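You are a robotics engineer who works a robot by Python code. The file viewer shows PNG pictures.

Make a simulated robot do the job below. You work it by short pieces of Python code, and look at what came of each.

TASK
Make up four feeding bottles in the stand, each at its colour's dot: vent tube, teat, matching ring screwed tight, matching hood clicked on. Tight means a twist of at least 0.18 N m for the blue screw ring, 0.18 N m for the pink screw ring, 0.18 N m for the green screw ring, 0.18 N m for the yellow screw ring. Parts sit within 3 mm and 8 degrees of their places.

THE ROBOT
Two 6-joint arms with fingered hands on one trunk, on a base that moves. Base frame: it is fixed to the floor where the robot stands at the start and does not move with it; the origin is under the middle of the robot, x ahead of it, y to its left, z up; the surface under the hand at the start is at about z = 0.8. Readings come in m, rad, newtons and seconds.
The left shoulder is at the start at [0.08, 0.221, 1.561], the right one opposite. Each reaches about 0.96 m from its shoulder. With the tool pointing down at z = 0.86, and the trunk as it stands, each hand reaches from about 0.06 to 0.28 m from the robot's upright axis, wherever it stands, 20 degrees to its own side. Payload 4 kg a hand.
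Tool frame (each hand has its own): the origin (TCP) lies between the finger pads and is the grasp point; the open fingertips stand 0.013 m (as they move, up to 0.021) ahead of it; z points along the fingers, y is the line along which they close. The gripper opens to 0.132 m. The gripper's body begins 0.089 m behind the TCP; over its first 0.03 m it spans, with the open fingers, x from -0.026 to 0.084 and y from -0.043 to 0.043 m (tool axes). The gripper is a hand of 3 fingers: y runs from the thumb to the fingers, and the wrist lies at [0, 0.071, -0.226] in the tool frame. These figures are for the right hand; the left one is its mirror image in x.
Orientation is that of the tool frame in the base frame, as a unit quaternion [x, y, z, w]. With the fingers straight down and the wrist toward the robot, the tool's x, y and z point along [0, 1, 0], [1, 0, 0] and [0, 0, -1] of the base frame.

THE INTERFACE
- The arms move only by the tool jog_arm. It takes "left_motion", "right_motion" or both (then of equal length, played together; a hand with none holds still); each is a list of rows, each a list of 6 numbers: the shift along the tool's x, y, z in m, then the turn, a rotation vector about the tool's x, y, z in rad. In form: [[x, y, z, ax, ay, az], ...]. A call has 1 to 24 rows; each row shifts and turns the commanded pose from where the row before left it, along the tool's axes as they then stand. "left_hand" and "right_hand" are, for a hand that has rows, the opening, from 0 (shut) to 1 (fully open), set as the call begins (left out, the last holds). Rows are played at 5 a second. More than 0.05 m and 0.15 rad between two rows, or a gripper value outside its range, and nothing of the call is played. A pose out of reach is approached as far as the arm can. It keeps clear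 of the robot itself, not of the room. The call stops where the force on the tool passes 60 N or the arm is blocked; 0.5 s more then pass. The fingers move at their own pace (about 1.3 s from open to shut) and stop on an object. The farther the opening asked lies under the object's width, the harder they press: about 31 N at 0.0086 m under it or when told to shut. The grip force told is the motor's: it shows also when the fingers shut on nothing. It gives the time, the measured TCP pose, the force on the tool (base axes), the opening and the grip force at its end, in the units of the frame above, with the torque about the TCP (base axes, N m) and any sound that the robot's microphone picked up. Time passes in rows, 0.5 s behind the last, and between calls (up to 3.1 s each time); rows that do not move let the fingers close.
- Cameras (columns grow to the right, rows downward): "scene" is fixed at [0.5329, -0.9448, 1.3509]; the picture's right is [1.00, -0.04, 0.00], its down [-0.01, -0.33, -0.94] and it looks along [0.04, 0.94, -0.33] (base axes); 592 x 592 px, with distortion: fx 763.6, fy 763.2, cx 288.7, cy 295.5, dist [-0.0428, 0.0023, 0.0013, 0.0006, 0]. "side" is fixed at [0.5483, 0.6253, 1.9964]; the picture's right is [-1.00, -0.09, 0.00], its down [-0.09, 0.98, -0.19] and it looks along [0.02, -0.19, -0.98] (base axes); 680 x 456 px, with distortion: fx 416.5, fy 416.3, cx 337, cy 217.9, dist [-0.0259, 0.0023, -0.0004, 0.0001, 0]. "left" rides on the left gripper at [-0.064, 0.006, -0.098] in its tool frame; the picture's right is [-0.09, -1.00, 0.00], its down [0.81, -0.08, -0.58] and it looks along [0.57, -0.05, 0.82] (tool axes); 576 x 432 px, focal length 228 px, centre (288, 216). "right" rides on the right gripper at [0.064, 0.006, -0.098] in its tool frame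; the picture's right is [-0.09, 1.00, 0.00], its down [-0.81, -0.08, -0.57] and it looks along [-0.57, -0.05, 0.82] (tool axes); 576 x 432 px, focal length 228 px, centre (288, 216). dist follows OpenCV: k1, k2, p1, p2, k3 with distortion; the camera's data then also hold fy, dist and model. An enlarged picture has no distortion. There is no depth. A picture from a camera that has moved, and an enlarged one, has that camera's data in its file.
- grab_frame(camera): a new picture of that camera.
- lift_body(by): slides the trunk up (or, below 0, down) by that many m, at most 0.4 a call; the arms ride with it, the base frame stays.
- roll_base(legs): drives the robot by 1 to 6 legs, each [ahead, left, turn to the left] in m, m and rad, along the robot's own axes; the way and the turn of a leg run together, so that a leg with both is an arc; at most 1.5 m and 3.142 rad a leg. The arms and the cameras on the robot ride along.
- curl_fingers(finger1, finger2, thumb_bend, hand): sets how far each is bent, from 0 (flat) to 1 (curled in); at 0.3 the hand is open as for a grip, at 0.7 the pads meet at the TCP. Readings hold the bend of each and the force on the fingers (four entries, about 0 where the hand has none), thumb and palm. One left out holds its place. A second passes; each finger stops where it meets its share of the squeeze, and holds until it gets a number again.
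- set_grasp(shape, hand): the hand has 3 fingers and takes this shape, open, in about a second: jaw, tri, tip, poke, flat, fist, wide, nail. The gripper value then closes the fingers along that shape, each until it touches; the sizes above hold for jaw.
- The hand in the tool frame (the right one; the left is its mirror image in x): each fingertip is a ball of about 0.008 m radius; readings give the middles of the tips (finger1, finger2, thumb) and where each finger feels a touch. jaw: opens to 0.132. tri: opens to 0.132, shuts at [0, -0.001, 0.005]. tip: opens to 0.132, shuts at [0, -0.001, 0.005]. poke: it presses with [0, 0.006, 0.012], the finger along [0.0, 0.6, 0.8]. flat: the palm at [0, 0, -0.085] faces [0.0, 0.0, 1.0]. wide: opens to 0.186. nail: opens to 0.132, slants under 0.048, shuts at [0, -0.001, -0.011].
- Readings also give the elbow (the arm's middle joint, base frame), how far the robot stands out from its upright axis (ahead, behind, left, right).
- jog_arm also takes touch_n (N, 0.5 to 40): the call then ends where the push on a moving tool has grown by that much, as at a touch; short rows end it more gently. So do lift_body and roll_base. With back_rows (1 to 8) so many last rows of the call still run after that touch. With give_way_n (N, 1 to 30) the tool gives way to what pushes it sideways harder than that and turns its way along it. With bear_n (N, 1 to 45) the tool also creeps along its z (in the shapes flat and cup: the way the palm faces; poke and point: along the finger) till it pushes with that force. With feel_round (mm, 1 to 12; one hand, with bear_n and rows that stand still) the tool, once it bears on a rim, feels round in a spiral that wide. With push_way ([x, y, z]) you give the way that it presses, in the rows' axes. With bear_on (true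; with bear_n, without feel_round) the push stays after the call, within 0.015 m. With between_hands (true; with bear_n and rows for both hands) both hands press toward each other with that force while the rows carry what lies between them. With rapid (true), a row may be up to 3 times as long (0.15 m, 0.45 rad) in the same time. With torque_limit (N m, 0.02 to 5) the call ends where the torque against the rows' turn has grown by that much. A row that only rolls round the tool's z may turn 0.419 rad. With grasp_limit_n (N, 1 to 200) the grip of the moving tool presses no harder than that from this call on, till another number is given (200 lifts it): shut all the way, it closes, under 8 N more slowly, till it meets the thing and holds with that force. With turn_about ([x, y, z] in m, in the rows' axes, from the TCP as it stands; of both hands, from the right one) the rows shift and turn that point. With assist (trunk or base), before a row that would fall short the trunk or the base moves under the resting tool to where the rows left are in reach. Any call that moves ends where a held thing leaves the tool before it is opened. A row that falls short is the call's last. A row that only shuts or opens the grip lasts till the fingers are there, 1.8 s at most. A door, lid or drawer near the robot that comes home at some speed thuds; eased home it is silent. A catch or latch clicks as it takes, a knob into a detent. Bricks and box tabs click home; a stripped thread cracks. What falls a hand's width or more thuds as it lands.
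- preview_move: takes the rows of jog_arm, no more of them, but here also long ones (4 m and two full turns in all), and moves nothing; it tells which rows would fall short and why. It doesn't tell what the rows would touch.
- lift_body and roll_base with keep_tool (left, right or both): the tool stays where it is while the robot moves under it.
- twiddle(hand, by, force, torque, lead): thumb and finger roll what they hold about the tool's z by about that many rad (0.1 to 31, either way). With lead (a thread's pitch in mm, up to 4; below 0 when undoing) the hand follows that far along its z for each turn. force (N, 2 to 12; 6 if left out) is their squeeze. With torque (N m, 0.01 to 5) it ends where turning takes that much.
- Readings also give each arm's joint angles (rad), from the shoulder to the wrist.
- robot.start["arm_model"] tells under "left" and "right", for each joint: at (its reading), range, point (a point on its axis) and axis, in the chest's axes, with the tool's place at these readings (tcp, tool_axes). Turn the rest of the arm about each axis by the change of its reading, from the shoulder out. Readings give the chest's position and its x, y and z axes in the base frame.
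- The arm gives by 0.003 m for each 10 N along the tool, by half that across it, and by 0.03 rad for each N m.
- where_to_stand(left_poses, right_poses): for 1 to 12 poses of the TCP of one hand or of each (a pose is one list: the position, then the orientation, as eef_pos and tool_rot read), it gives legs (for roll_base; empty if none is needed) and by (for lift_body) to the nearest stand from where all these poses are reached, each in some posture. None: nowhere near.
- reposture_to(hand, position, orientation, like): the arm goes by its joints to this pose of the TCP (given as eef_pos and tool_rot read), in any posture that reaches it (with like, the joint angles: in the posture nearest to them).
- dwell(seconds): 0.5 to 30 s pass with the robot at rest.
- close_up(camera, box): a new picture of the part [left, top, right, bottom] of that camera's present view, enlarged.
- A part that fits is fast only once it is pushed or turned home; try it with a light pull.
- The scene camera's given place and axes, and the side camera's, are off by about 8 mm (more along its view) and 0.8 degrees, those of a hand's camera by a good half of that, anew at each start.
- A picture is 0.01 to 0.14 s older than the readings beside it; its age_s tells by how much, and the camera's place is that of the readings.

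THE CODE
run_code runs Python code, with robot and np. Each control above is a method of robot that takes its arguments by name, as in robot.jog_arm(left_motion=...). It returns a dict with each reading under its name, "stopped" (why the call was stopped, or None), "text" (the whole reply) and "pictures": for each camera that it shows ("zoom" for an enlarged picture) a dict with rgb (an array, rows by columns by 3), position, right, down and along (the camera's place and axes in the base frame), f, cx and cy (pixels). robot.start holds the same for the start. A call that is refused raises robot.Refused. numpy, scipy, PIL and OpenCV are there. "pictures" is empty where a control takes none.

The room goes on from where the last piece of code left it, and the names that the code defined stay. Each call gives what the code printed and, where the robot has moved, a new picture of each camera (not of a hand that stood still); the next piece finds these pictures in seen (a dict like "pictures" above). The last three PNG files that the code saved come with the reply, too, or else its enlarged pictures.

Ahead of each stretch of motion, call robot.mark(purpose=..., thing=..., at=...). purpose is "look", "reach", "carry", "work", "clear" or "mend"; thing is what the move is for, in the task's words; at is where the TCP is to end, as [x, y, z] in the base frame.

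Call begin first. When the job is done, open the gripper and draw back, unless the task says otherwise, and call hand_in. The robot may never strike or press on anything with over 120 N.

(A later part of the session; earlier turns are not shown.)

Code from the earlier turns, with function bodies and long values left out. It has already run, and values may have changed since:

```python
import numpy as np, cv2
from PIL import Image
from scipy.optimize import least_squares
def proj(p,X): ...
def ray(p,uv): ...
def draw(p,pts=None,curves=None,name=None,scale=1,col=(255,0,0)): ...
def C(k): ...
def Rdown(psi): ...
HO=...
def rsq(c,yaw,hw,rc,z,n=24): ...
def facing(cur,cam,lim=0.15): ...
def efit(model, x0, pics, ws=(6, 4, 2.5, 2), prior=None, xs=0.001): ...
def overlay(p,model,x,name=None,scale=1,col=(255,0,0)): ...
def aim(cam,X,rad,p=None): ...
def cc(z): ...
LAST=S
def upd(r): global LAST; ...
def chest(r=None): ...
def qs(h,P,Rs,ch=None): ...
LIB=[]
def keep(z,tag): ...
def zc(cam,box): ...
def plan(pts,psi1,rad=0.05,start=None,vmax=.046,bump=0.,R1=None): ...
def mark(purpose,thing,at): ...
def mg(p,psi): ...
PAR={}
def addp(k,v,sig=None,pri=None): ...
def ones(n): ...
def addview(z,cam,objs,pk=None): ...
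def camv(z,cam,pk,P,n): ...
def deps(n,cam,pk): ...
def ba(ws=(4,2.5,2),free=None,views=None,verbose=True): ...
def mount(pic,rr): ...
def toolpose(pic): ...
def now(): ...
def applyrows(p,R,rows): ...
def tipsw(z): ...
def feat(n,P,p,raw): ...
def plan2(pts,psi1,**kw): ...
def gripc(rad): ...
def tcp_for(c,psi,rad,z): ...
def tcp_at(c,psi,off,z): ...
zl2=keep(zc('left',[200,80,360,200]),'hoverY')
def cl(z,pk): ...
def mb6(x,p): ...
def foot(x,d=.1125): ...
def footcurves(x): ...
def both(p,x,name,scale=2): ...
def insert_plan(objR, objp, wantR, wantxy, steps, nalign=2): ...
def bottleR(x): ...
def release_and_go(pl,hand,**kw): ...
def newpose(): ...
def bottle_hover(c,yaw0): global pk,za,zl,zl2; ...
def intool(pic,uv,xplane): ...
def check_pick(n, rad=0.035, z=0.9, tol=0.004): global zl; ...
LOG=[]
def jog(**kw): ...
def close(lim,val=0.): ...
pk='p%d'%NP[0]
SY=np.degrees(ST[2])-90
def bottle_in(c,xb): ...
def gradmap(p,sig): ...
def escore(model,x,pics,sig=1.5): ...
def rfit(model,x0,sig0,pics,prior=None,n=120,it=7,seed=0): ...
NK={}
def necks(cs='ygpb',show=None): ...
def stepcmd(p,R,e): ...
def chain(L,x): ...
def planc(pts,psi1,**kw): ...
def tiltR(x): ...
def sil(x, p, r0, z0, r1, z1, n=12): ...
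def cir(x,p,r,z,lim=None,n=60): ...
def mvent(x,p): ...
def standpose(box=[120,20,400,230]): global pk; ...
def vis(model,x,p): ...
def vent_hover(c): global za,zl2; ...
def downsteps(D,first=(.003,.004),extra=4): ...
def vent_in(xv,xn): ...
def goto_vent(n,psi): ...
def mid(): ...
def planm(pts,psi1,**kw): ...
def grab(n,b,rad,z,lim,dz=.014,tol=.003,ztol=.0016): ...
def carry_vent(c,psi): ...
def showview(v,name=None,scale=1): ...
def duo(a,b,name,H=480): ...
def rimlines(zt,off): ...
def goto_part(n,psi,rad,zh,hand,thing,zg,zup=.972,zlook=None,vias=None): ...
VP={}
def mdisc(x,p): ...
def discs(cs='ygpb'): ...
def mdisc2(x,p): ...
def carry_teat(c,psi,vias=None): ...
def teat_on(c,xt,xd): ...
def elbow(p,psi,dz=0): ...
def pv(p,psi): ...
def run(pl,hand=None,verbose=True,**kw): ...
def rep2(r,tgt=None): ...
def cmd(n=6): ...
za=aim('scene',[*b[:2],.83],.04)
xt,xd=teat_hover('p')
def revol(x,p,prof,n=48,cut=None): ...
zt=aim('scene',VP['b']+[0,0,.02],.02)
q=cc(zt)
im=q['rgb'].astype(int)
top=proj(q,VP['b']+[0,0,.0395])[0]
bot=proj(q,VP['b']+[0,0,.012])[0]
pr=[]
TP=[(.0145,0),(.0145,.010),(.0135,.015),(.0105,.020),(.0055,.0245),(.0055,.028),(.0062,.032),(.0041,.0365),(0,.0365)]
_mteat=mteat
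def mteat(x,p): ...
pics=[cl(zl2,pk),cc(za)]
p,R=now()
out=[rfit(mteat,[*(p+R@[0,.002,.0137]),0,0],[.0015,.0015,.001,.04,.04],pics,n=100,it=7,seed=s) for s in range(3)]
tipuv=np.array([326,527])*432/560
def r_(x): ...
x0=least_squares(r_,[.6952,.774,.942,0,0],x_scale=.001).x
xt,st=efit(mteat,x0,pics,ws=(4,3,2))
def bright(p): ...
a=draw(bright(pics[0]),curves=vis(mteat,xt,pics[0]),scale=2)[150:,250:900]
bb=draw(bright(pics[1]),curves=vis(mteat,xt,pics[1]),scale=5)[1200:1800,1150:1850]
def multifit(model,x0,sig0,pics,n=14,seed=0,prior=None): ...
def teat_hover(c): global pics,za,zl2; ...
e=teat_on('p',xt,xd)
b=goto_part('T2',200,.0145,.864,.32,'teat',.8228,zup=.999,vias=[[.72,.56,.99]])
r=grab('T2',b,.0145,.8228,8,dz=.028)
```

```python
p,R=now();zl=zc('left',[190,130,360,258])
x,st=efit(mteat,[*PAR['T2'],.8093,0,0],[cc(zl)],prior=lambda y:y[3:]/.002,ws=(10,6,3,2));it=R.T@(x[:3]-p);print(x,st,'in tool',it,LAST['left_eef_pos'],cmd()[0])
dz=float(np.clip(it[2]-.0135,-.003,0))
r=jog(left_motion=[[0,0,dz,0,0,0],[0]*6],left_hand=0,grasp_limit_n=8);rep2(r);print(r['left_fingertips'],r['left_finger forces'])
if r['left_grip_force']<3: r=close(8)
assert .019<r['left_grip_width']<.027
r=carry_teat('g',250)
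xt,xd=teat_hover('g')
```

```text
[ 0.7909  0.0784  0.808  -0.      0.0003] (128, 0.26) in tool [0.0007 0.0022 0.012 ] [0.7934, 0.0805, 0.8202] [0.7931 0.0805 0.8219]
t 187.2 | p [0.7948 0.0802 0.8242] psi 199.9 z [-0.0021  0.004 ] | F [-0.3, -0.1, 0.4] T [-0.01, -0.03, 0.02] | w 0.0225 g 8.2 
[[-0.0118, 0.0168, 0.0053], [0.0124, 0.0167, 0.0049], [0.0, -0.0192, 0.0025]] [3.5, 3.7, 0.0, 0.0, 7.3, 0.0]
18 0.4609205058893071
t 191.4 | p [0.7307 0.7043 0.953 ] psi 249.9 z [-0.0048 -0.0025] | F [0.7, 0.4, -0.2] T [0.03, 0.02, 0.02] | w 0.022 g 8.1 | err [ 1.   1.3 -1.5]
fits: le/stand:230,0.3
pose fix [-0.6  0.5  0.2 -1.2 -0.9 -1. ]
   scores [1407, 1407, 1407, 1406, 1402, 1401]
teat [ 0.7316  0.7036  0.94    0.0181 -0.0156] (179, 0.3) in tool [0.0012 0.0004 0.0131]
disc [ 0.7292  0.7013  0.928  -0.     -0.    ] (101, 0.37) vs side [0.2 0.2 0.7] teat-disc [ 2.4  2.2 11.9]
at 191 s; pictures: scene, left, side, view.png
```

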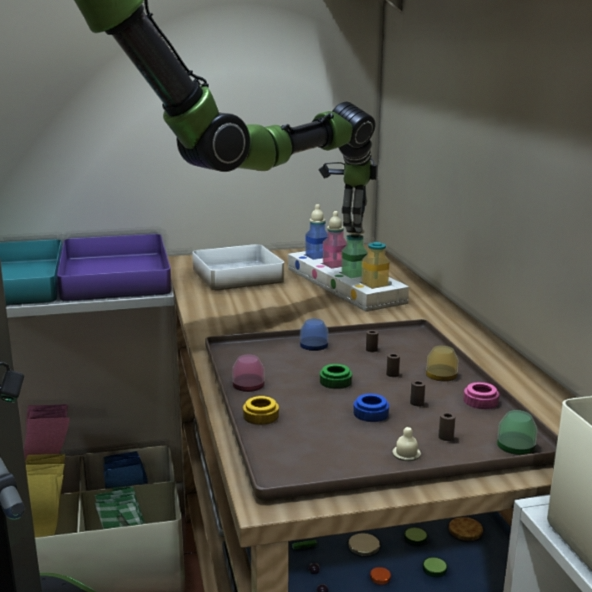

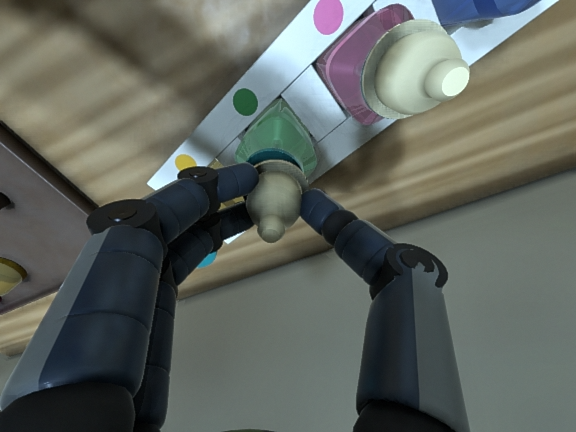

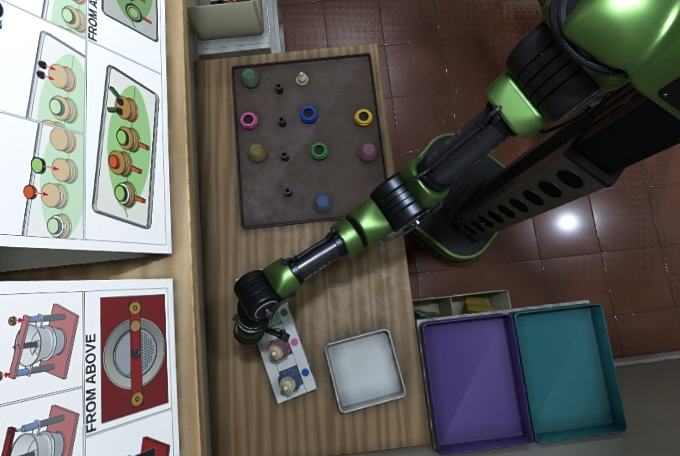

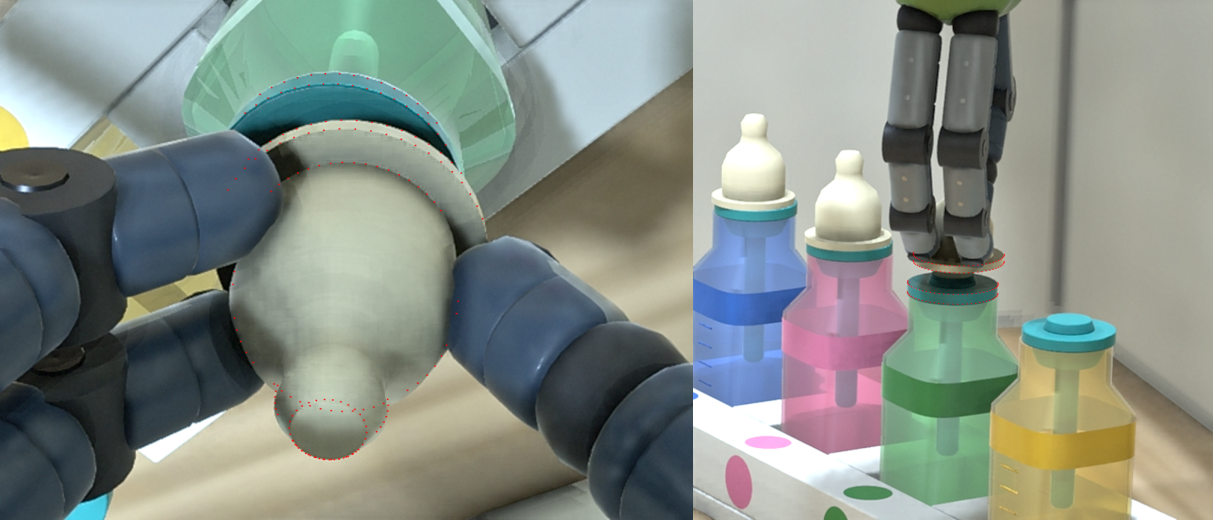

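```python
e=teat_on('g',xt,xd);assert abs(e)<.0018
b=goto_part('T1',188,.0145,.862,.32,'teat',.8234,zup=.999,vias=[[.72,.50,.99]])
r=grab('T1',b,.0145,.8236,8,dz=.026,ztol=.002,tol=.0035)
assert .019<r['left_grip_width']<.027
r=carry_teat('y',243)
xt,xd=teat_hover('y')
```

```text
t 193.8 STOP | p [0.7288 0.702  0.9446] psi 249.9 z [-0.0188 -0.0152] | F [-0.9, -0.2, 0.8] T [-0.02, 0.01, 0.01] | w 0.022 g 7.8 | err [ 0.3 -0.4  5.5]
   > stopped in row 9 (left hand): the force on the tool changed by as much as was asked
sunk beyond -0.5 [3.6, 4.7, 0.0, 0.1, 7.4, 0.0]
20 0.4292639967608429
t 199.4 | p [ 0.7213 -0.0267  0.8637] psi 188.2 z [0.0032 0.0008] | F [-0.6, 0.7, 0.0] T [0.0, 0.01, 0.0] | w 0.0422 g 0.0 | err [-1.7 -0.9  1.7]
fits: le/T1:40,0.5
T1 seen off by [ 0.  -0.6]
t 200.7 | p [ 0.7228 -0.0265  0.8241] psi 187.8 z [0.0017 0.0029] | F [0.2, -0.3, 0.2] T [0.0, 0.02, -0.01] | w 0.0422 g 0.0 | err [-0.2 -0.4  0.5]
t 202.2 | p [ 0.7227 -0.0264  0.824 ] psi 187.8 z [0.002  0.0029] | F [0.0, -0.2, 0.9] T [0.02, 0.01, 0.03] | w 0.0216 g 5.2 
   tips [[-0.0114, 0.0191, 0.005], [0.0118, 0.0204, 0.0047], [0.0003, -0.0196, 0.0039]] [3.2, 3.1, 0.0, 0.0, 6.6, 0.0]
19 0.4638855221946332
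t 207.3 | p [0.7689 0.6285 0.9559] psi 243.2 z [-0.0007 -0.0026] | F [-0.8, 0.1, 0.0] T [0.01, -0.01, -0.02] | w 0.0222 g 8.3 | err [0.4 0.8 1.4]
fits: le/stand:174,0.3
pose fix [ 0.  -0.2  0.5  0.1 -0.4  0.1]
   scores [1418, 1415, 1415, 1414, 1414, 1414]
teat [0.769  0.6268 0.9405 0.0271 0.002 ] (178, 0.29) in tool [0.0007 0.0014 0.0154]
disc [ 0.768   0.6261  0.9281  0.     -0.    ] (100, 0.51) vs side [0.3 0.2 0.6] teat-disc [ 1.   0.7 12.4]
at 207 s; pictures: scene, left, side, view.png
```

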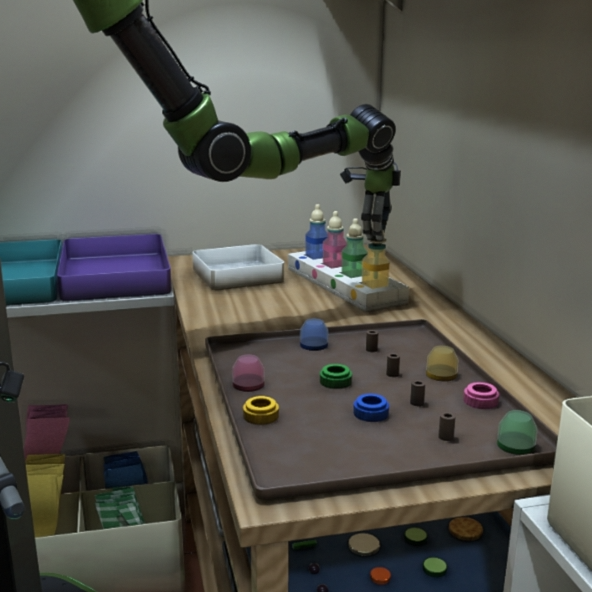

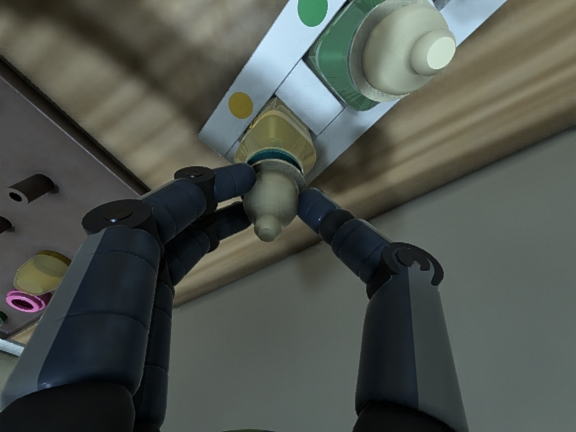

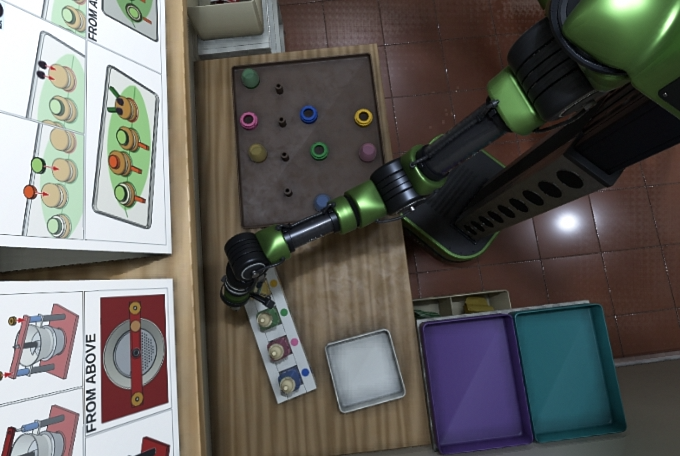

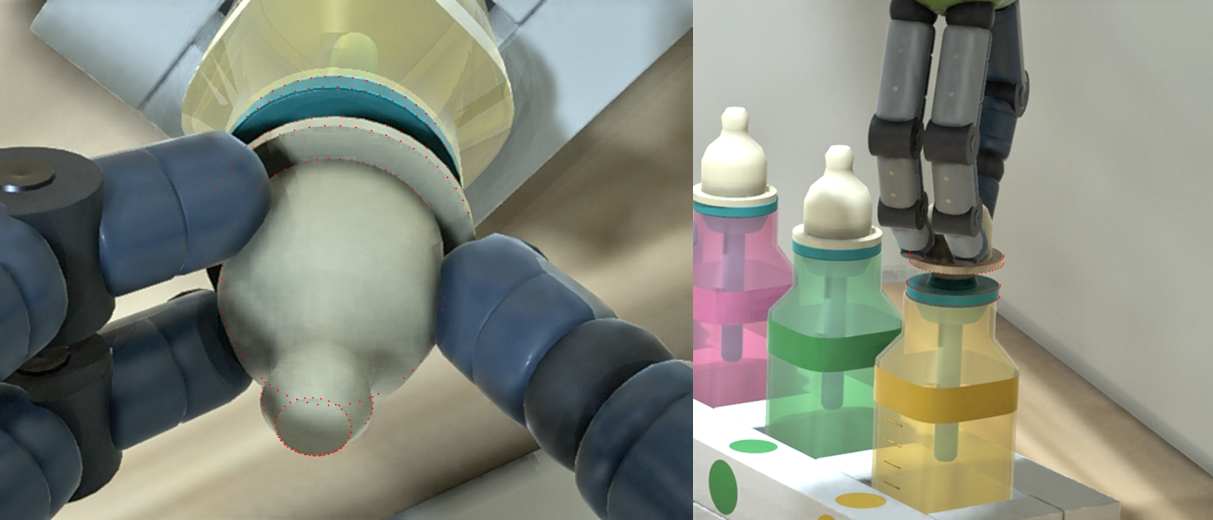

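```python
e=teat_on('y',xt,xd);assert abs(e)<.0018
def rng_(p,zt,mmin=.12):
    c,A=chest();c=np.array([c[0],c[1],zt]);ps=np.arange(150,360,2)
    q,m=qs('left',[p]*len(ps),[Rdown(np.radians(a)) for a in ps],(c,A));m[:,2]=np.minimum(m[:,2],q[:,2]-.40);ok=(m.min(1)>mmin)&(q[:,5]<0)
    if not ok.any(): return None
    return int(ps[ok].min()),int(ps[ok].max())
for zt in (1.30,1.33,1.36,1.39,1.42):
    print(zt,{c:(rng_([*NK[c][:2],.926],zt),rng_([*NK[c][:2],1.01],zt)) for c in 'ygpb'})
    print('    ',{n:(rng_([*xy_,.822],zt),rng_([*xy_,.89],zt)) for n,xy_ in [('Ry',PAR['Ry']),('Rp',PAR['Rp']),('Hp',HO['Hp'][:2]),('Hg',HO['Hg'][:2])]})
Image.fromarray(zc('left',[195,125,355,245])['rgb']).resize((288,216)).save('view.png')
```

```text
t 209.8 STOP | p [0.7655 0.6262 0.9451] psi 243.1 z [ 0.0025 -0.0274] | F [0.2, 0.1, 1.1] T [0.0, -0.01, -0.01] | w 0.0219 g 8.2 | err [-1.8 -1.8  3.6]
   > stopped in row 10 (left hand): the force on the tool changed by as much as was asked
sunk beyond 1.4 [3.7, 4.4, 0.0, 0.0, 7.8, 0.0]
1.3 {'y': ((230, 296), (232, 280)), 'g': ((238, 308), (240, 292)), 'p': ((244, 324), (246, 306)), 'b': ((250, 324), (252, 334))}
     {'Ry': ((158, 216), (160, 198)), 'Rp': ((180, 284), (180, 260)), 'Hp': ((180, 230), None), 'Hg': ((166, 218), (168, 236))}
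1.33 {'y': ((230, 302), (232, 286)), 'g': ((236, 314), (240, 298)), 'p': ((244, 334), (246, 312)), 'b': ((248, 318), (250, 332))}
     {'Ry': ((156, 222), (158, 208)), 'Rp': ((178, 272), (180, 268)), 'Hp': ((172, 236), None), 'Hg': ((166, 206), (168, 228))}
1.36 {'y': ((228, 308), (230, 292)), 'g': ((236, 322), (238, 304)), 'p': ((242, 334), (244, 318)), 'b': ((248, 310), (250, 328))}
     {'Ry': ((156, 228), (158, 214)), 'Rp': ((178, 262), (180, 280)), 'Hp': ((170, 242), (194, 228)), 'Hg': ((164, 192), (166, 220))}
1.39 {'y': ((228, 316), (230, 298)), 'g': ((236, 334), (238, 310)), 'p': ((242, 326), (244, 326)), 'b': ((248, 302), (250, 322))}
     {'Ry': ((154, 234), (156, 220)), 'Rp': ((176, 248), (178, 276)), 'Hp': ((170, 250), (172, 236)), 'Hg': (None, (166, 210))}
1.42 {'y': ((228, 328), (230, 304)), 'g': ((234, 332), (236, 316)), 'p': ((242, 318), (244, 338)), 'b': ((246, 292), (248, 316))}
     {'Ry': ((154, 240), (156, 226)), 'Rp': ((176, 234), (178, 264)), 'Hp': ((170, 256), (172, 242)), 'Hg': (None, (166, 196))}
at 210 s; pictures: scene, left, side, view.png
```

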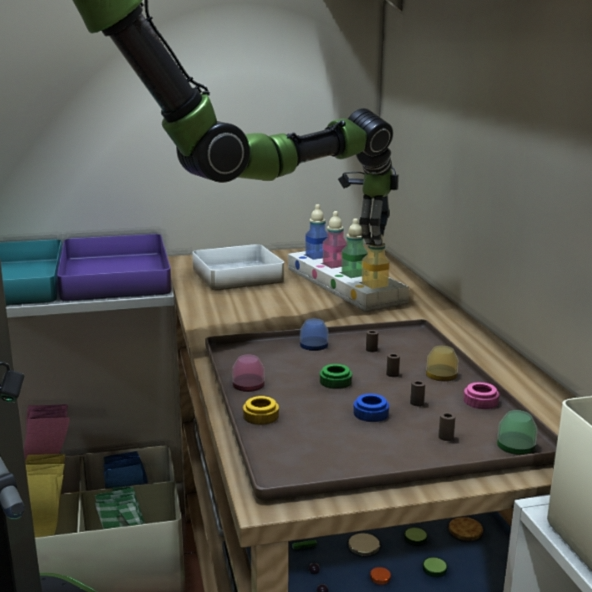

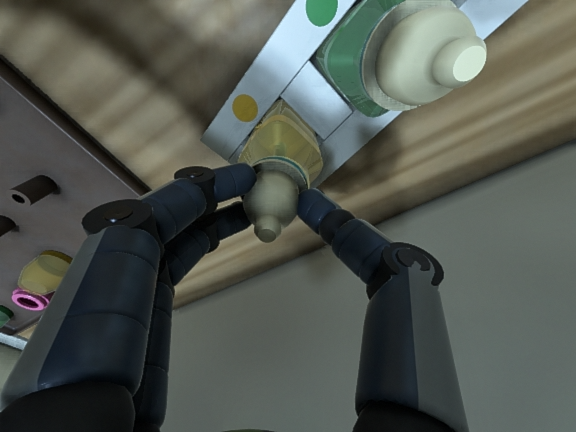

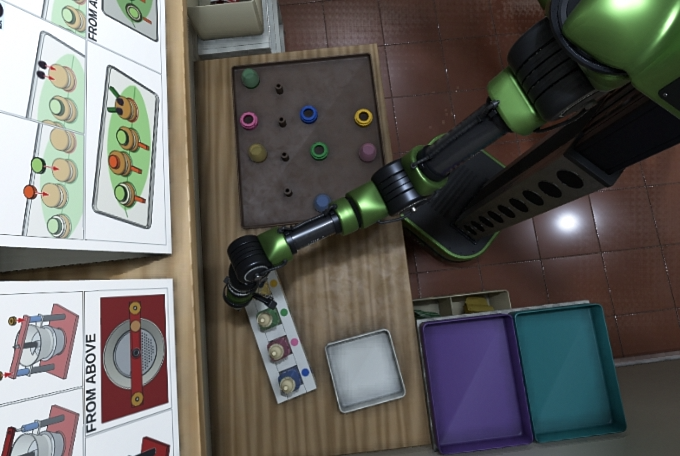

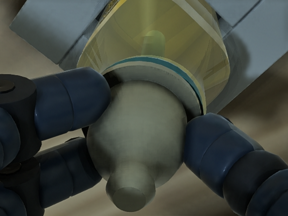

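```python
p,R=cmd();tg=tcp_for(PAR['Rg'],212,.027,.975)
pl=planc([[p[0],p[1],1.0],[tg[0],tg[1],.99],tg],212,rad=[.012,.03]);print(len(pl['rows']),pl['m'].min())
mark('reach','green screw ring',[tg[0],tg[1],.8215])
r=release_and_go(pl,.52)
r=upd(robot.lift_body(by=-0.118));rep2(r);LOG.clear();print(LAST['chest position'])
b=check_pick('Rg',z=.82,rad=.04)
TT={}
def mteat_top(x,p):
    s=PAR['T'];return [cir(x,p,s[0],0,-.5),cir(x,p,s[2],s[3]-s[1],None,30)]
ims=[]
for c in 'ygpb':
    z=cc(aim('side',NK[c],.045));z0=.931
    x,st,sc=multifit(mteat_top,[*NK[c][:2],z0,0,0],[.001,.001,.00001,.0001,.0001],[z],prior=lambda y:(y[2:]-[z0,0,0])/[.00002,.01,.01],n=4)
    TT[c]=x[:3].copy();print(c,x,'off neck',((x[:2]-NK[c][:2])*1000).round(1),st);ims.append(overlay(z,mteat_top,x)[110:350,220:460])
Image.fromarray(np.hstack(ims+[cv2.resize(np.array(Image.open('pick.jpg')),(320,240))])).save('view.png')
```

```text
13 0.4335274197867478
t 214.8 | p [0.6453 0.204  0.9753] psi 212.4 z [0.0033 0.0016] | F [-0.4, -0.3, -0.2] T [-0.04, 0.0, 0.02] | w 0.0683 g 0.2 | err [-0.2 -3.3  0.3]
t 216.9 | p [0.6465 0.2047 0.858 ] psi 212.4 z [ 0.0056 -0.    ] | F [-0.2, -0.1, -0.6] T [0.01, 0.0, 0.02] | w 0.0683 g 0.1 
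[0.0726, 0.1467, 1.361]
fits: le/Rg:93,0.6
Rg seen off by [ 0.9 -0. ]
   scores [552, 548, 548, 548]
y [0.7657 0.6244 0.931  0.0015 0.0053] off neck [-0.6 -1.6] (72, 0.06)
   scores [552, 552, 552, 552]
g [ 0.7287  0.7008  0.931  -0.001   0.0065] off neck [-0.7 -1. ] (72, 0.21)
   scores [552, 552, 552, 552]
p [ 0.6914  0.7753  0.931  -0.004   0.0055] off neck [-1.5 -0.4] (72, 0.04)
   scores [544, 544, 544, 544]
b [ 0.6549  0.8513  0.931  -0.0086  0.004 ] off neck [-0.8 -0.9] (71, 0.22)
at 217 s; pictures: scene, right, left, side, view.png
```

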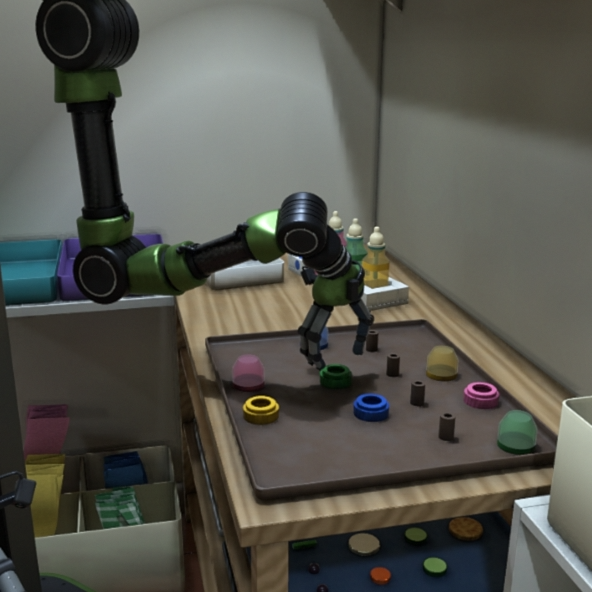

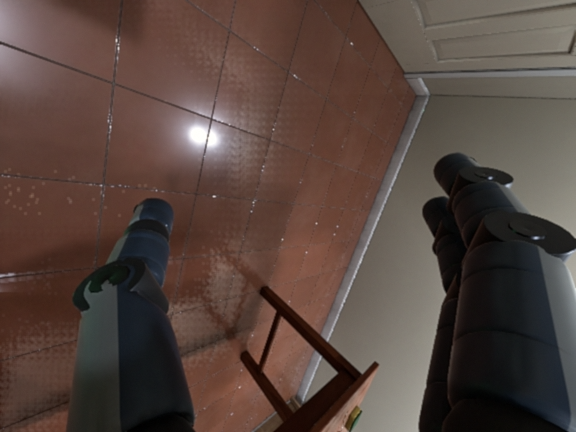

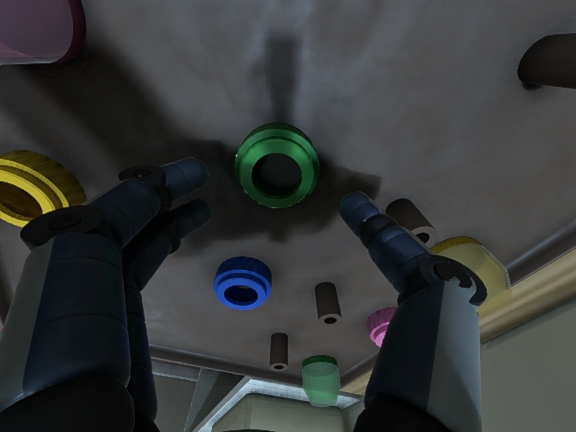

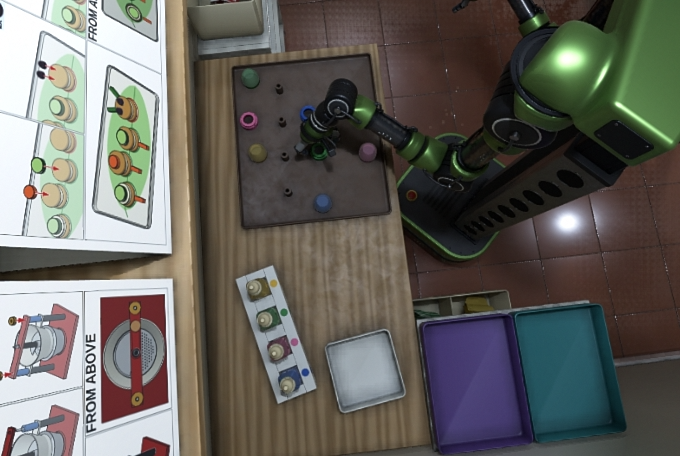

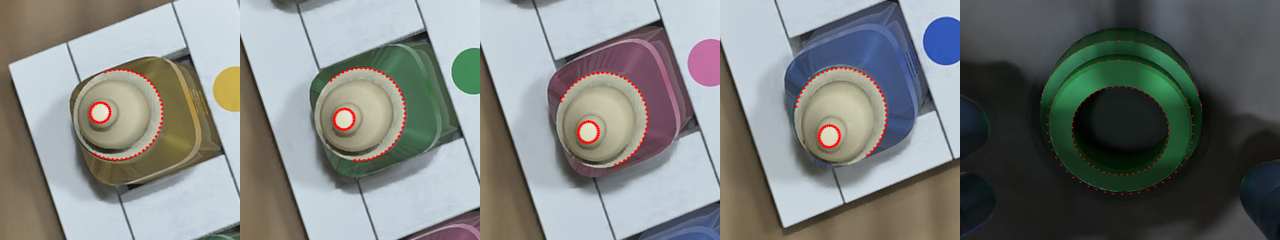

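```python
def mring(x,p):
    s=PAR['R'];hs=s[4]-s[1]
    if p.get('cam')=='left': return [cir(x,p,s[0],0),cir(x,p,s[2],0),cir(x,p,s[3],hs,.0),cir(x,p,.0268,-.024,.5)]
    return [cir(x,p,s[0],0,-.3),cir(x,p,s[3],hs,-.1),cir(x,p,.0268,-.024,0)]
def mband(x,p):
    s=PAR['B'];out=[]
    for z in (s[5]-s[2],s[6]-s[2]):
        cur=rsq(x[:2],x[3],s[3],s[4],x[2]+z);out.append((cur,facing(cur,p['position'],0.1)))
    return out
def carry_ring(c,name,psi,vias=None,z1=.895):
    p,R=cmd();tg=tcp_at(NK[c],psi,(0,.0015),.953)
    n_=np.array([np.cos(np.radians(SY)),np.sin(np.radians(SY))]);via=(p[:2]*.3+tg[:2]*.7)-n_*.03
    pts=[[p[0],p[1],z1]]+(vias or [])+[[via[0],via[1],1.0],[tg[0],tg[1],1.003],tg]
    pl=planc(pts,psi,rad=[.025]+[.07]*(len(pts)-3)+[.012],vmax=.044);print(len(pl['P']),pl['m'].min())
    mark('carry',name+' screw ring',[tg[0],tg[1],.93])
    return run(pl)
def ring_hover(c):
    global zl2,za,pics
    standpose([60,0,480,240]);p,R=now()
    zl2=keep(zc('left',[175,105,385,263]),'r');za=keep(aim('scene',NK[c]+[0,0,.01],.03),'r')
    pics=[cl(zl2,pk),cc(za)]
    xr,st,sc=multifit(mring,[*(p+R@[0,.0015,-.008]),0,0],[.0012,.0012,.001,.02,.02],pics,n=8)
    print('ring',xr,st,'in tool',R.T@(xr[:3]-p))
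    xn,st=efit(mband,[*NK[c],np.radians(SY)],pics,prior=lambda y:(y[:3]-NK[c])/.0003,ws=(5,3,2))
    print('neck',xn,st,'vs before',((xn[:3]-NK[c])*1000).round(1),'ring-neck',((xr[:3]-xn[:3])*1000).round(1))
    duo(*[draw(bright(q),curves=vis(mring,xr,q)+vis(mband,xn,q),scale=2) for q in pics],'a.png',H=520)
    return xr,xn
r=grab('Rg',b,.027,.8218,15,dz=.022,ztol=.002,tol=.0035)
assert .044<r['left_grip_width']<.053
r=carry_ring('g','green',303)
xr,xn=ring_hover('g')
```

```text
t 218.2 | p [0.6455 0.2079 0.8207] psi 212.5 z [-0.0065  0.0015] | F [-1.0, 0.0, -0.9] T [-0.02, -0.03, 0.02] | w 0.0683 g 0.1 | err [-0.4  0.6 -1.1]
t 219.7 | p [0.6456 0.2077 0.8205] psi 212.4 z [-0.006   0.0014] | F [0.6, -0.3, -0.2] T [-0.01, -0.01, 0.01] | w 0.0471 g 14.8 
   tips [[-0.0119, 0.0304, 0.005], [0.0117, 0.0327, 0.0051], [-0.0002, -0.0307, 0.0032]] [6.6, 7.4, 0.1, 0.0, 13.8, 0.0]
17 0.057190355797602566
t 224.4 | p [0.7289 0.703  0.9513] psi 302.5 z [0.0049 0.0018] | F [0.5, 0.4, -0.6] T [-0.02, -0.03, 0.05] | w 0.047 g 14.9 | err [ 0.2 -0.  -1.7]
fits: le/stand:343,0.3
pose fix [-0.4  0.   0.2 -0.4 -1.3 -0.3]
   scores [1574, 1529, 1477, 1354, 1352, 1352]
ring [ 0.7308  0.7017  0.9609  0.0247 -0.0197] (180, 0.52) in tool [ 0.001   0.0021 -0.0096]
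neck [0.7299 0.7017 0.9232 0.4517] (126, 0.25) vs before [ 0.4 -0.   0. ] ring-neck [ 0.9 -0.  37.7]
at 224 s; pictures: scene, left, side, view.png
```

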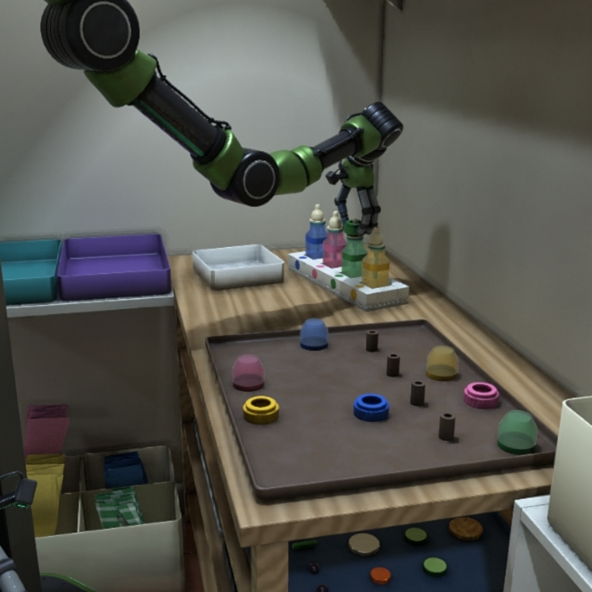

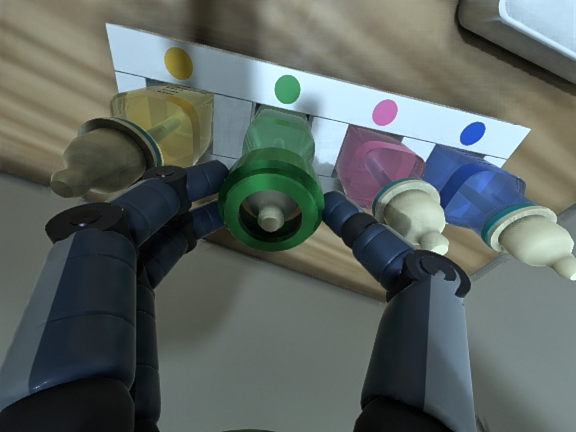

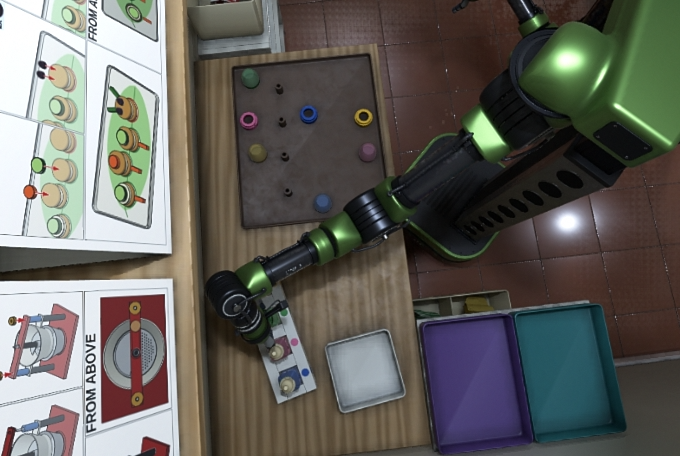

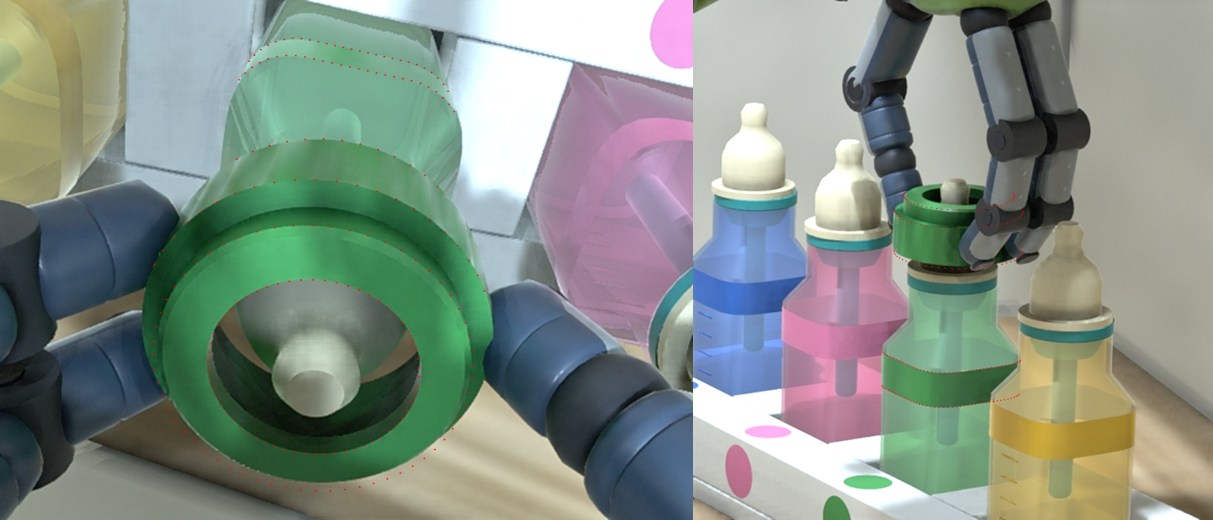

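```python
RS=np.array([.0153,.0218,.023,-.001,.0268,-.007,.0268,-.024])
def ringfeat(x,p,s):
    if p.get('cam')=='left': return [cir(x,p,s[0],0),cir(x,p,s[1],0),cir(x,p,s[4],s[5],.0),cir(x,p,s[6],s[7],.5)]
    return [cir(x,p,s[0],0),cir(x,p,s[4],s[5],-.1),cir(x,p,s[6],s[7],0)]
zg=[z for z in LIB if z['tag']=='Rg'][-1];qg=cc(zg)
y,st=efit(lambda y,p:ringfeat(np.r_[y[:3],0,0],p,y[3:]),np.r_[b[:2],PAR['R'][1],RS],[qg],prior=lambda y:(y[3:]-RS)/np.array([.0001,.001,.001,.001,.0002,.001,.0002,.001]),ws=(5,3,2));print(y,st)
y2,st=efit(lambda y,p:ringfeat(np.r_[y[:3],0,0],p,y[3:]),np.r_[PAR['Ry'],PAR['R'][1],RS],[C('sc_d')],prior=lambda y:np.r_[(y[1]-PAR['Ry'][1])/.0002,(y[3:]-RS)/.001],ws=(5,3,2));print(y2,st)
RS=y[3:].copy();RS[4:]=(y[7:]+y2[7:])/2
def mring(x,p): return ringfeat(x,p,RS)
p,R=now()
xr,st,sc=multifit(mring,[*(p+R@[0,.0015,-.009]),0,0],[.0012,.0012,.001,.02,.02],pics,n=12)
print('ring',xr,st,'ring-neck',((xr[:3]-xn[:3])*1000).round(1))
duo(draw(bright(pics[0]),curves=vis(mring,xr,pics[0]),scale=2)[200:850,200:880],draw(bright(pics[1]),curves=vis(mring,xr,pics[1]),scale=4)[750:1450,850:1550],'a.png',H=520)
```

```text
[ 0.6456  0.2063  0.8287  0.0155  0.022   0.023  -0.001   0.0268 -0.0071  0.0267 -0.0233] (148, 0.23)
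[ 0.5213  0.0889  0.8295  0.0153  0.0218  0.023  -0.001   0.0266 -0.007   0.027  -0.0241] (129, 0.21)
   scores [1845, 1843, 1843, 1843, 1842, 1842]
ring [0.731  0.7019 0.9606 0.0075 0.0078] (234, 0.28) ring-neck [ 1.1  0.1 37.4]
at 224 s; pictures: view.png
```

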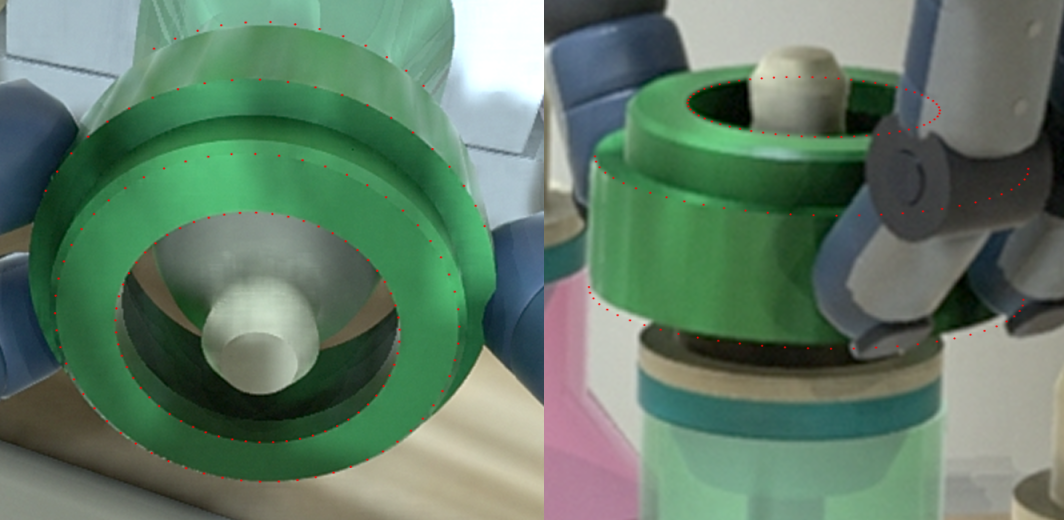

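```python
def ring_down(c,xr,xn,D=None):
    H=xr[2]-xn[2]
    if D is None: steps=[.002,.002,.002,.002,.003,.003]+[.002]*2+[.0013]*9
    else: steps=downsteps(H-D,first=(.002,.002),extra=4)
    pl=insert_plan(tiltR(xr),xr[:3],np.eye(3),xn[:2]-[.0003,.0003],steps,nalign=2)
    z0=now()[0][2];r=run(pl,touch_n=3);h=H-(z0-now()[0][2]);print('ring top over neck',round(h*1000,1),r['left_finger forces']);return h
def ring_look(c,img=True):
    global pics
    standpose([60,0,480,240]);p,R=now()
    z_l=zc('left',[175,105,385,263]);z_s=aim('scene',NK[c]+[0,0,.01],.03);pics=[cl(z_l,pk),cc(z_s)]
    xr,st,sc=multifit(mring,[*(p+R@[0,.0015,-.009]),0,0],[.0012,.0012,.001,.02,.02],pics,n=6)
    xn,st2=efit(mband,[*NK[c],np.radians(SY)],pics,prior=lambda y:(y[:3]-NK[c])/[.001,.001,.0003],ws=(6,3,2))
    print('ring',xr,st,'in tool',R.T@(xr[:3]-p),'| bottle',xn[:3],'yaw %.1f'%np.degrees(xn[3]),'| ring-neck',((xr[:3]-xn[:3])*1000).round(1))
    if img: duo(draw(bright(pics[0]),curves=vis(mring,xr,pics[0])+vis(mband,xn,pics[0]),scale=1),draw(bright(pics[1]),curves=vis(mring,xr,pics[1])+vis(mband,xn,pics[1]),scale=2)[350:950,300:900],'a.png',H=420)
    return xr,xn
h=ring_down('g',xr,xn)
xr,xn=ring_look('g')
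```

```text
t 226.3 STOP | p [0.7289 0.7021 0.9435] psi 302.8 z [ 0.0058 -0.0064] | F [-0.1, 0.0, 0.7] T [0.03, -0.01, 0.03] | w 0.047 g 14.7 | err [ 1.3 -0.4 21.9]
   > stopped in row 7 (left hand): the force on the tool changed by as much as was asked
ring top over neck 29.7 [7.1, 7.6, 0.1, 0.0, 14.3, 0.0]
fits: le/stand:335,0.3
pose fix [-0.5  0.2 -0.  -0.8 -1.2 -1.2]
   scores [1862, 1862, 1862, 1856, 1854, 1517]
ring [0.7314 0.701  0.9533 0.0025 0.0264] (222, 0.29) in tool [ 0.0015  0.0024 -0.0098] | bottle [0.7299 0.7019 0.9231] yaw 25.9 | ring-neck [ 1.5 -1.  30.3]
at 226 s; pictures: scene, left, side, view.png
```

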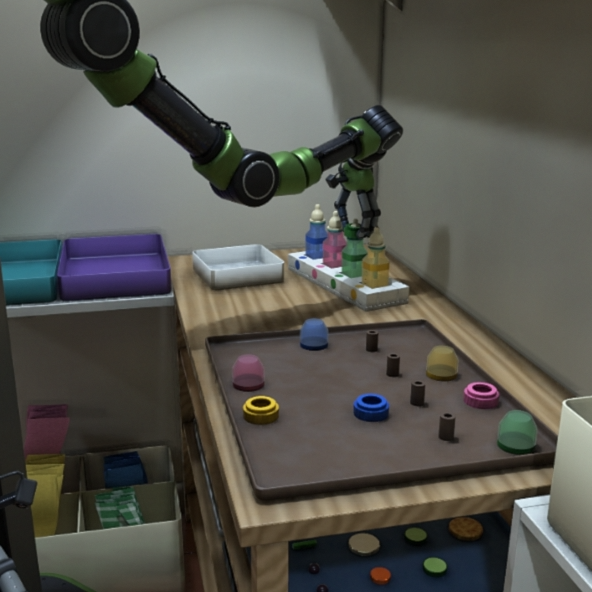

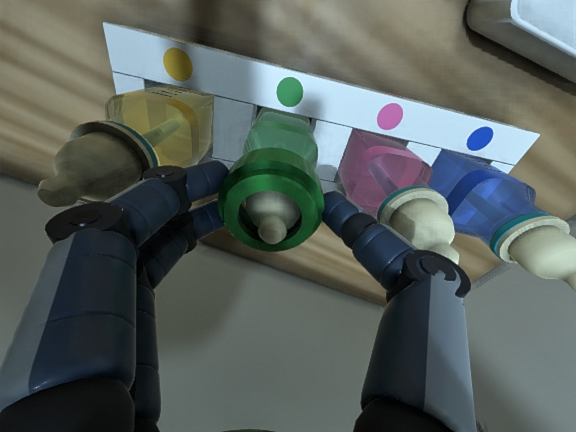

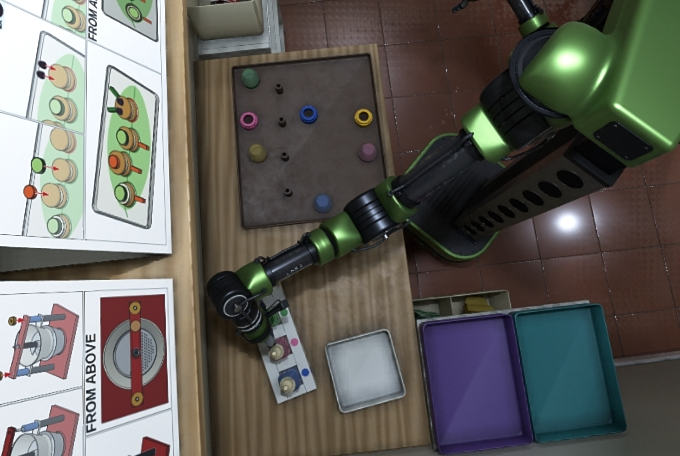

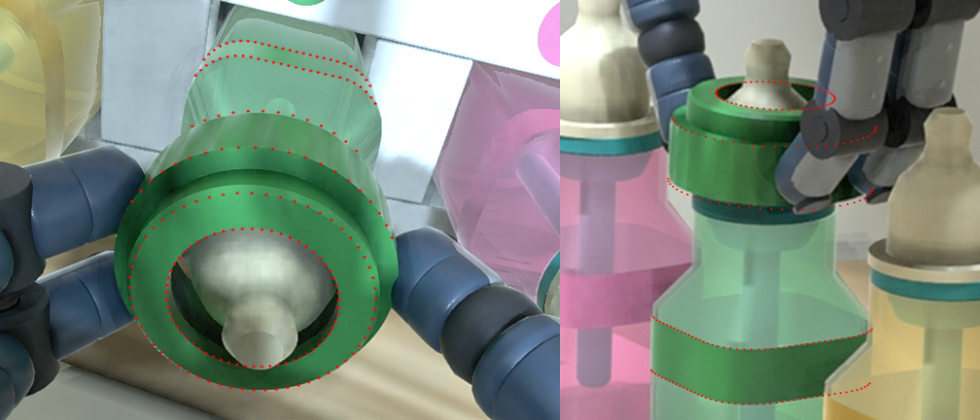

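```python
def mnip(x,p):
    s=PAR['T'];y=np.r_[x[:3],0,0]
    return [cir(y,p,s[2],s[3]-s[1],None,30)]+(revol(y,p,TP)[-2:-1] if p.get('cam')=='left' else sil(y,p,.0055,.0255,.0062,.032,8))
def nipple(c,pics):
    x,st,sc=multifit(mnip,[*TT[c][:2],.9312],[.0008,.0008,.0003],pics,n=5,prior=lambda y:(y[2:]-.9312)/.0003);print('teat',x,st,'off neck',((x[:2]-xn[:2])*1000).round(1));return x
xt=nipple('g',pics)
bot=xr[:3]+tiltR(xr)@[0,0,-.024];print('ring bottom',bot,'off neck',((bot-xn[:3])*1000).round(1),'vent',((VP['g'][:2]+.0003-xn[:2])*1000).round(1))
duo(draw(bright(pics[0]),curves=vis(mnip,xt,pics[0]),scale=3)[600:1250,500:1150],draw(bright(pics[1]),curves=vis(mnip,xt,pics[1]),scale=4)[780:1480,850:1550],'a.png',H=520)
```

```text
scores [631, 629, 629, 629, 629]
teat [0.7295 0.7019 0.9311] (77, 0.37) off neck [-0.4  0. ]
ring bottom [0.7307 0.701  0.9293] off neck [ 0.9 -0.9  6.3] vent [-0.6 -0.5]
at 226 s; pictures: view.png
```

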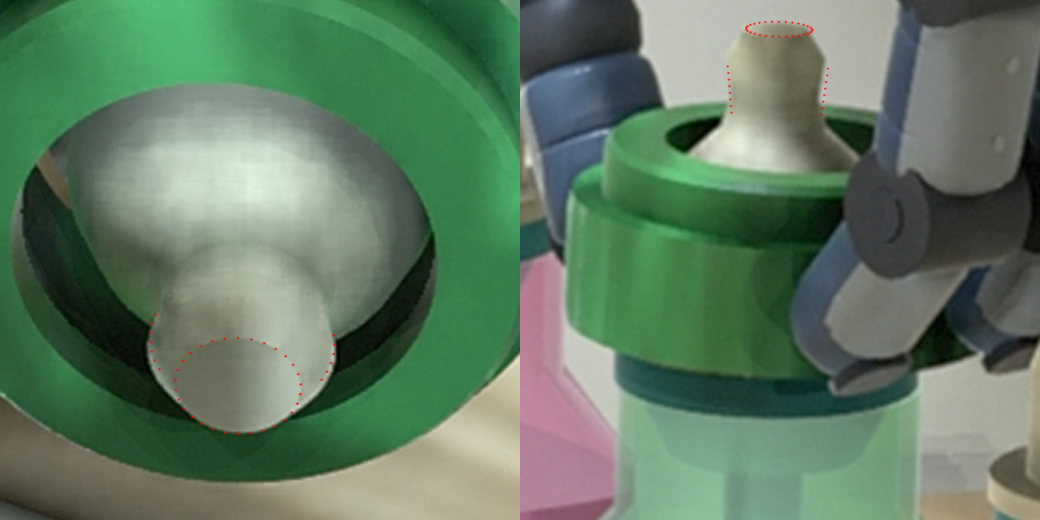

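```python
mark('carry','green screw ring',[*NK['g'][:2],.928])
tgt=xn[:2]+np.array([-.0004,-.0002])
pl=insert_plan(tiltR(xr),bot,np.eye(3),tgt,[-.0008,0,.001,.0015,.0015,.002,.002,.002,.002,.002,.0015,.0015,.0015,.0015,.0015,.001],nalign=2)
z0=now()[0][2];r=run(pl,touch_n=3);print('sunk',z0-now()[0][2])
xr,xn=ring_look('g')
```

```text
t 228.1 STOP | p [0.7269 0.703  0.9433] psi 302.8 z [ 0.0312 -0.0087] | F [-0.5, -0.9, 1.1] T [-0.04, 0.04, -0.04] | w 0.0471 g 15.5 | err [-0.4  0.2 21.5]
   > stopped in row 6 (left hand): the force on the tool changed by as much as was asked
sunk 0.00026130326193363196
fits: le/stand:345,0.3
pose fix [-0.5  0.4 -0.  -0.9 -2.2 -0.7]
   scores [1763, 1763, 1763, 1760, 1757, 1275]
ring [ 0.7286  0.7032  0.9533 -0.0234 -0.013 ] (219, 0.29) in tool [ 0.0018  0.0011 -0.0099] | bottle [0.7298 0.7018 0.9231] yaw 25.6 | ring-neck [-1.2  1.4 30.2]
at 228 s; pictures: scene, side, view.png
```

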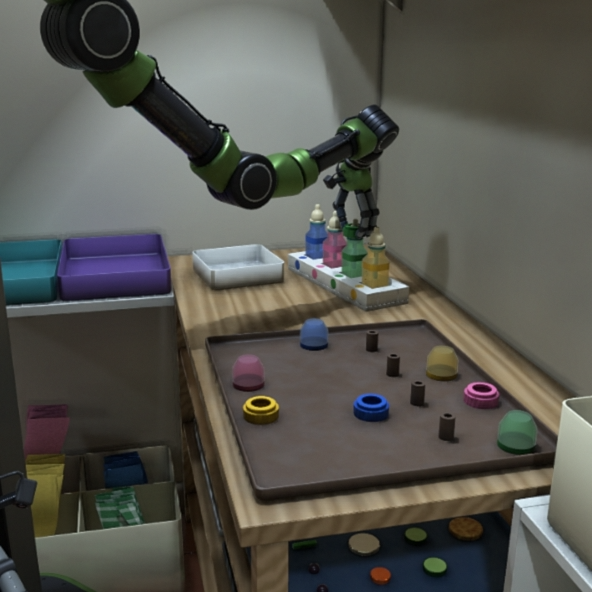

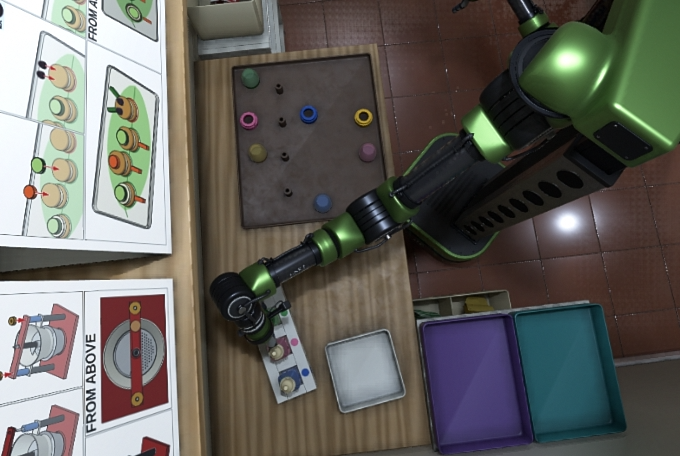

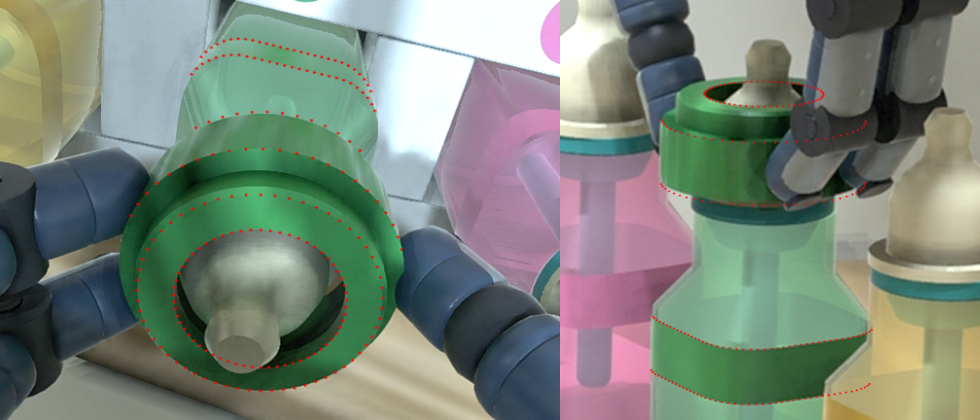

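```python
xt=nipple('g',pics)
r=jog(left_motion=[[0]*6]*2,bear_n=5,feel_round=2);rep2(r);LOG.clear()
xr,xn=ring_look('g')
```

```text
scores [647, 647, 647, 646, 645]
teat [0.7295 0.701  0.9311] (77, 0.45) off neck [-0.4 -0.7]
t 239.6 STOP | p [0.7315 0.7027 0.9342] psi 302.8 z [0.0007 0.0291] | F [-0.8, -0.2, 2.2] T [0.01, 0.06, 0.02] | w 0.0465 g 14.6 
   > the left tool went since the first touch: [0.0034, -0.0002, -0.008]
   > stopped in row 2 (left hand): it sank and bears again, or is held from two sides
fits: le/stand:328,0.4
pose fix [-0.2  0.1 -0.9 -0.2 -0.3  0.9]
   scores [1719, 1708, 1653, 1653, 1637, 1219]
ring [0.7337 0.7016 0.945  0.0116 0.0411] (209, 0.64) in tool [ 0.0014  0.0018 -0.0108] | bottle [0.7307 0.702  0.9231] yaw 25.6 | ring-neck [ 3.  -0.4 21.9]
at 240 s; pictures: scene, left, side, view.png
```

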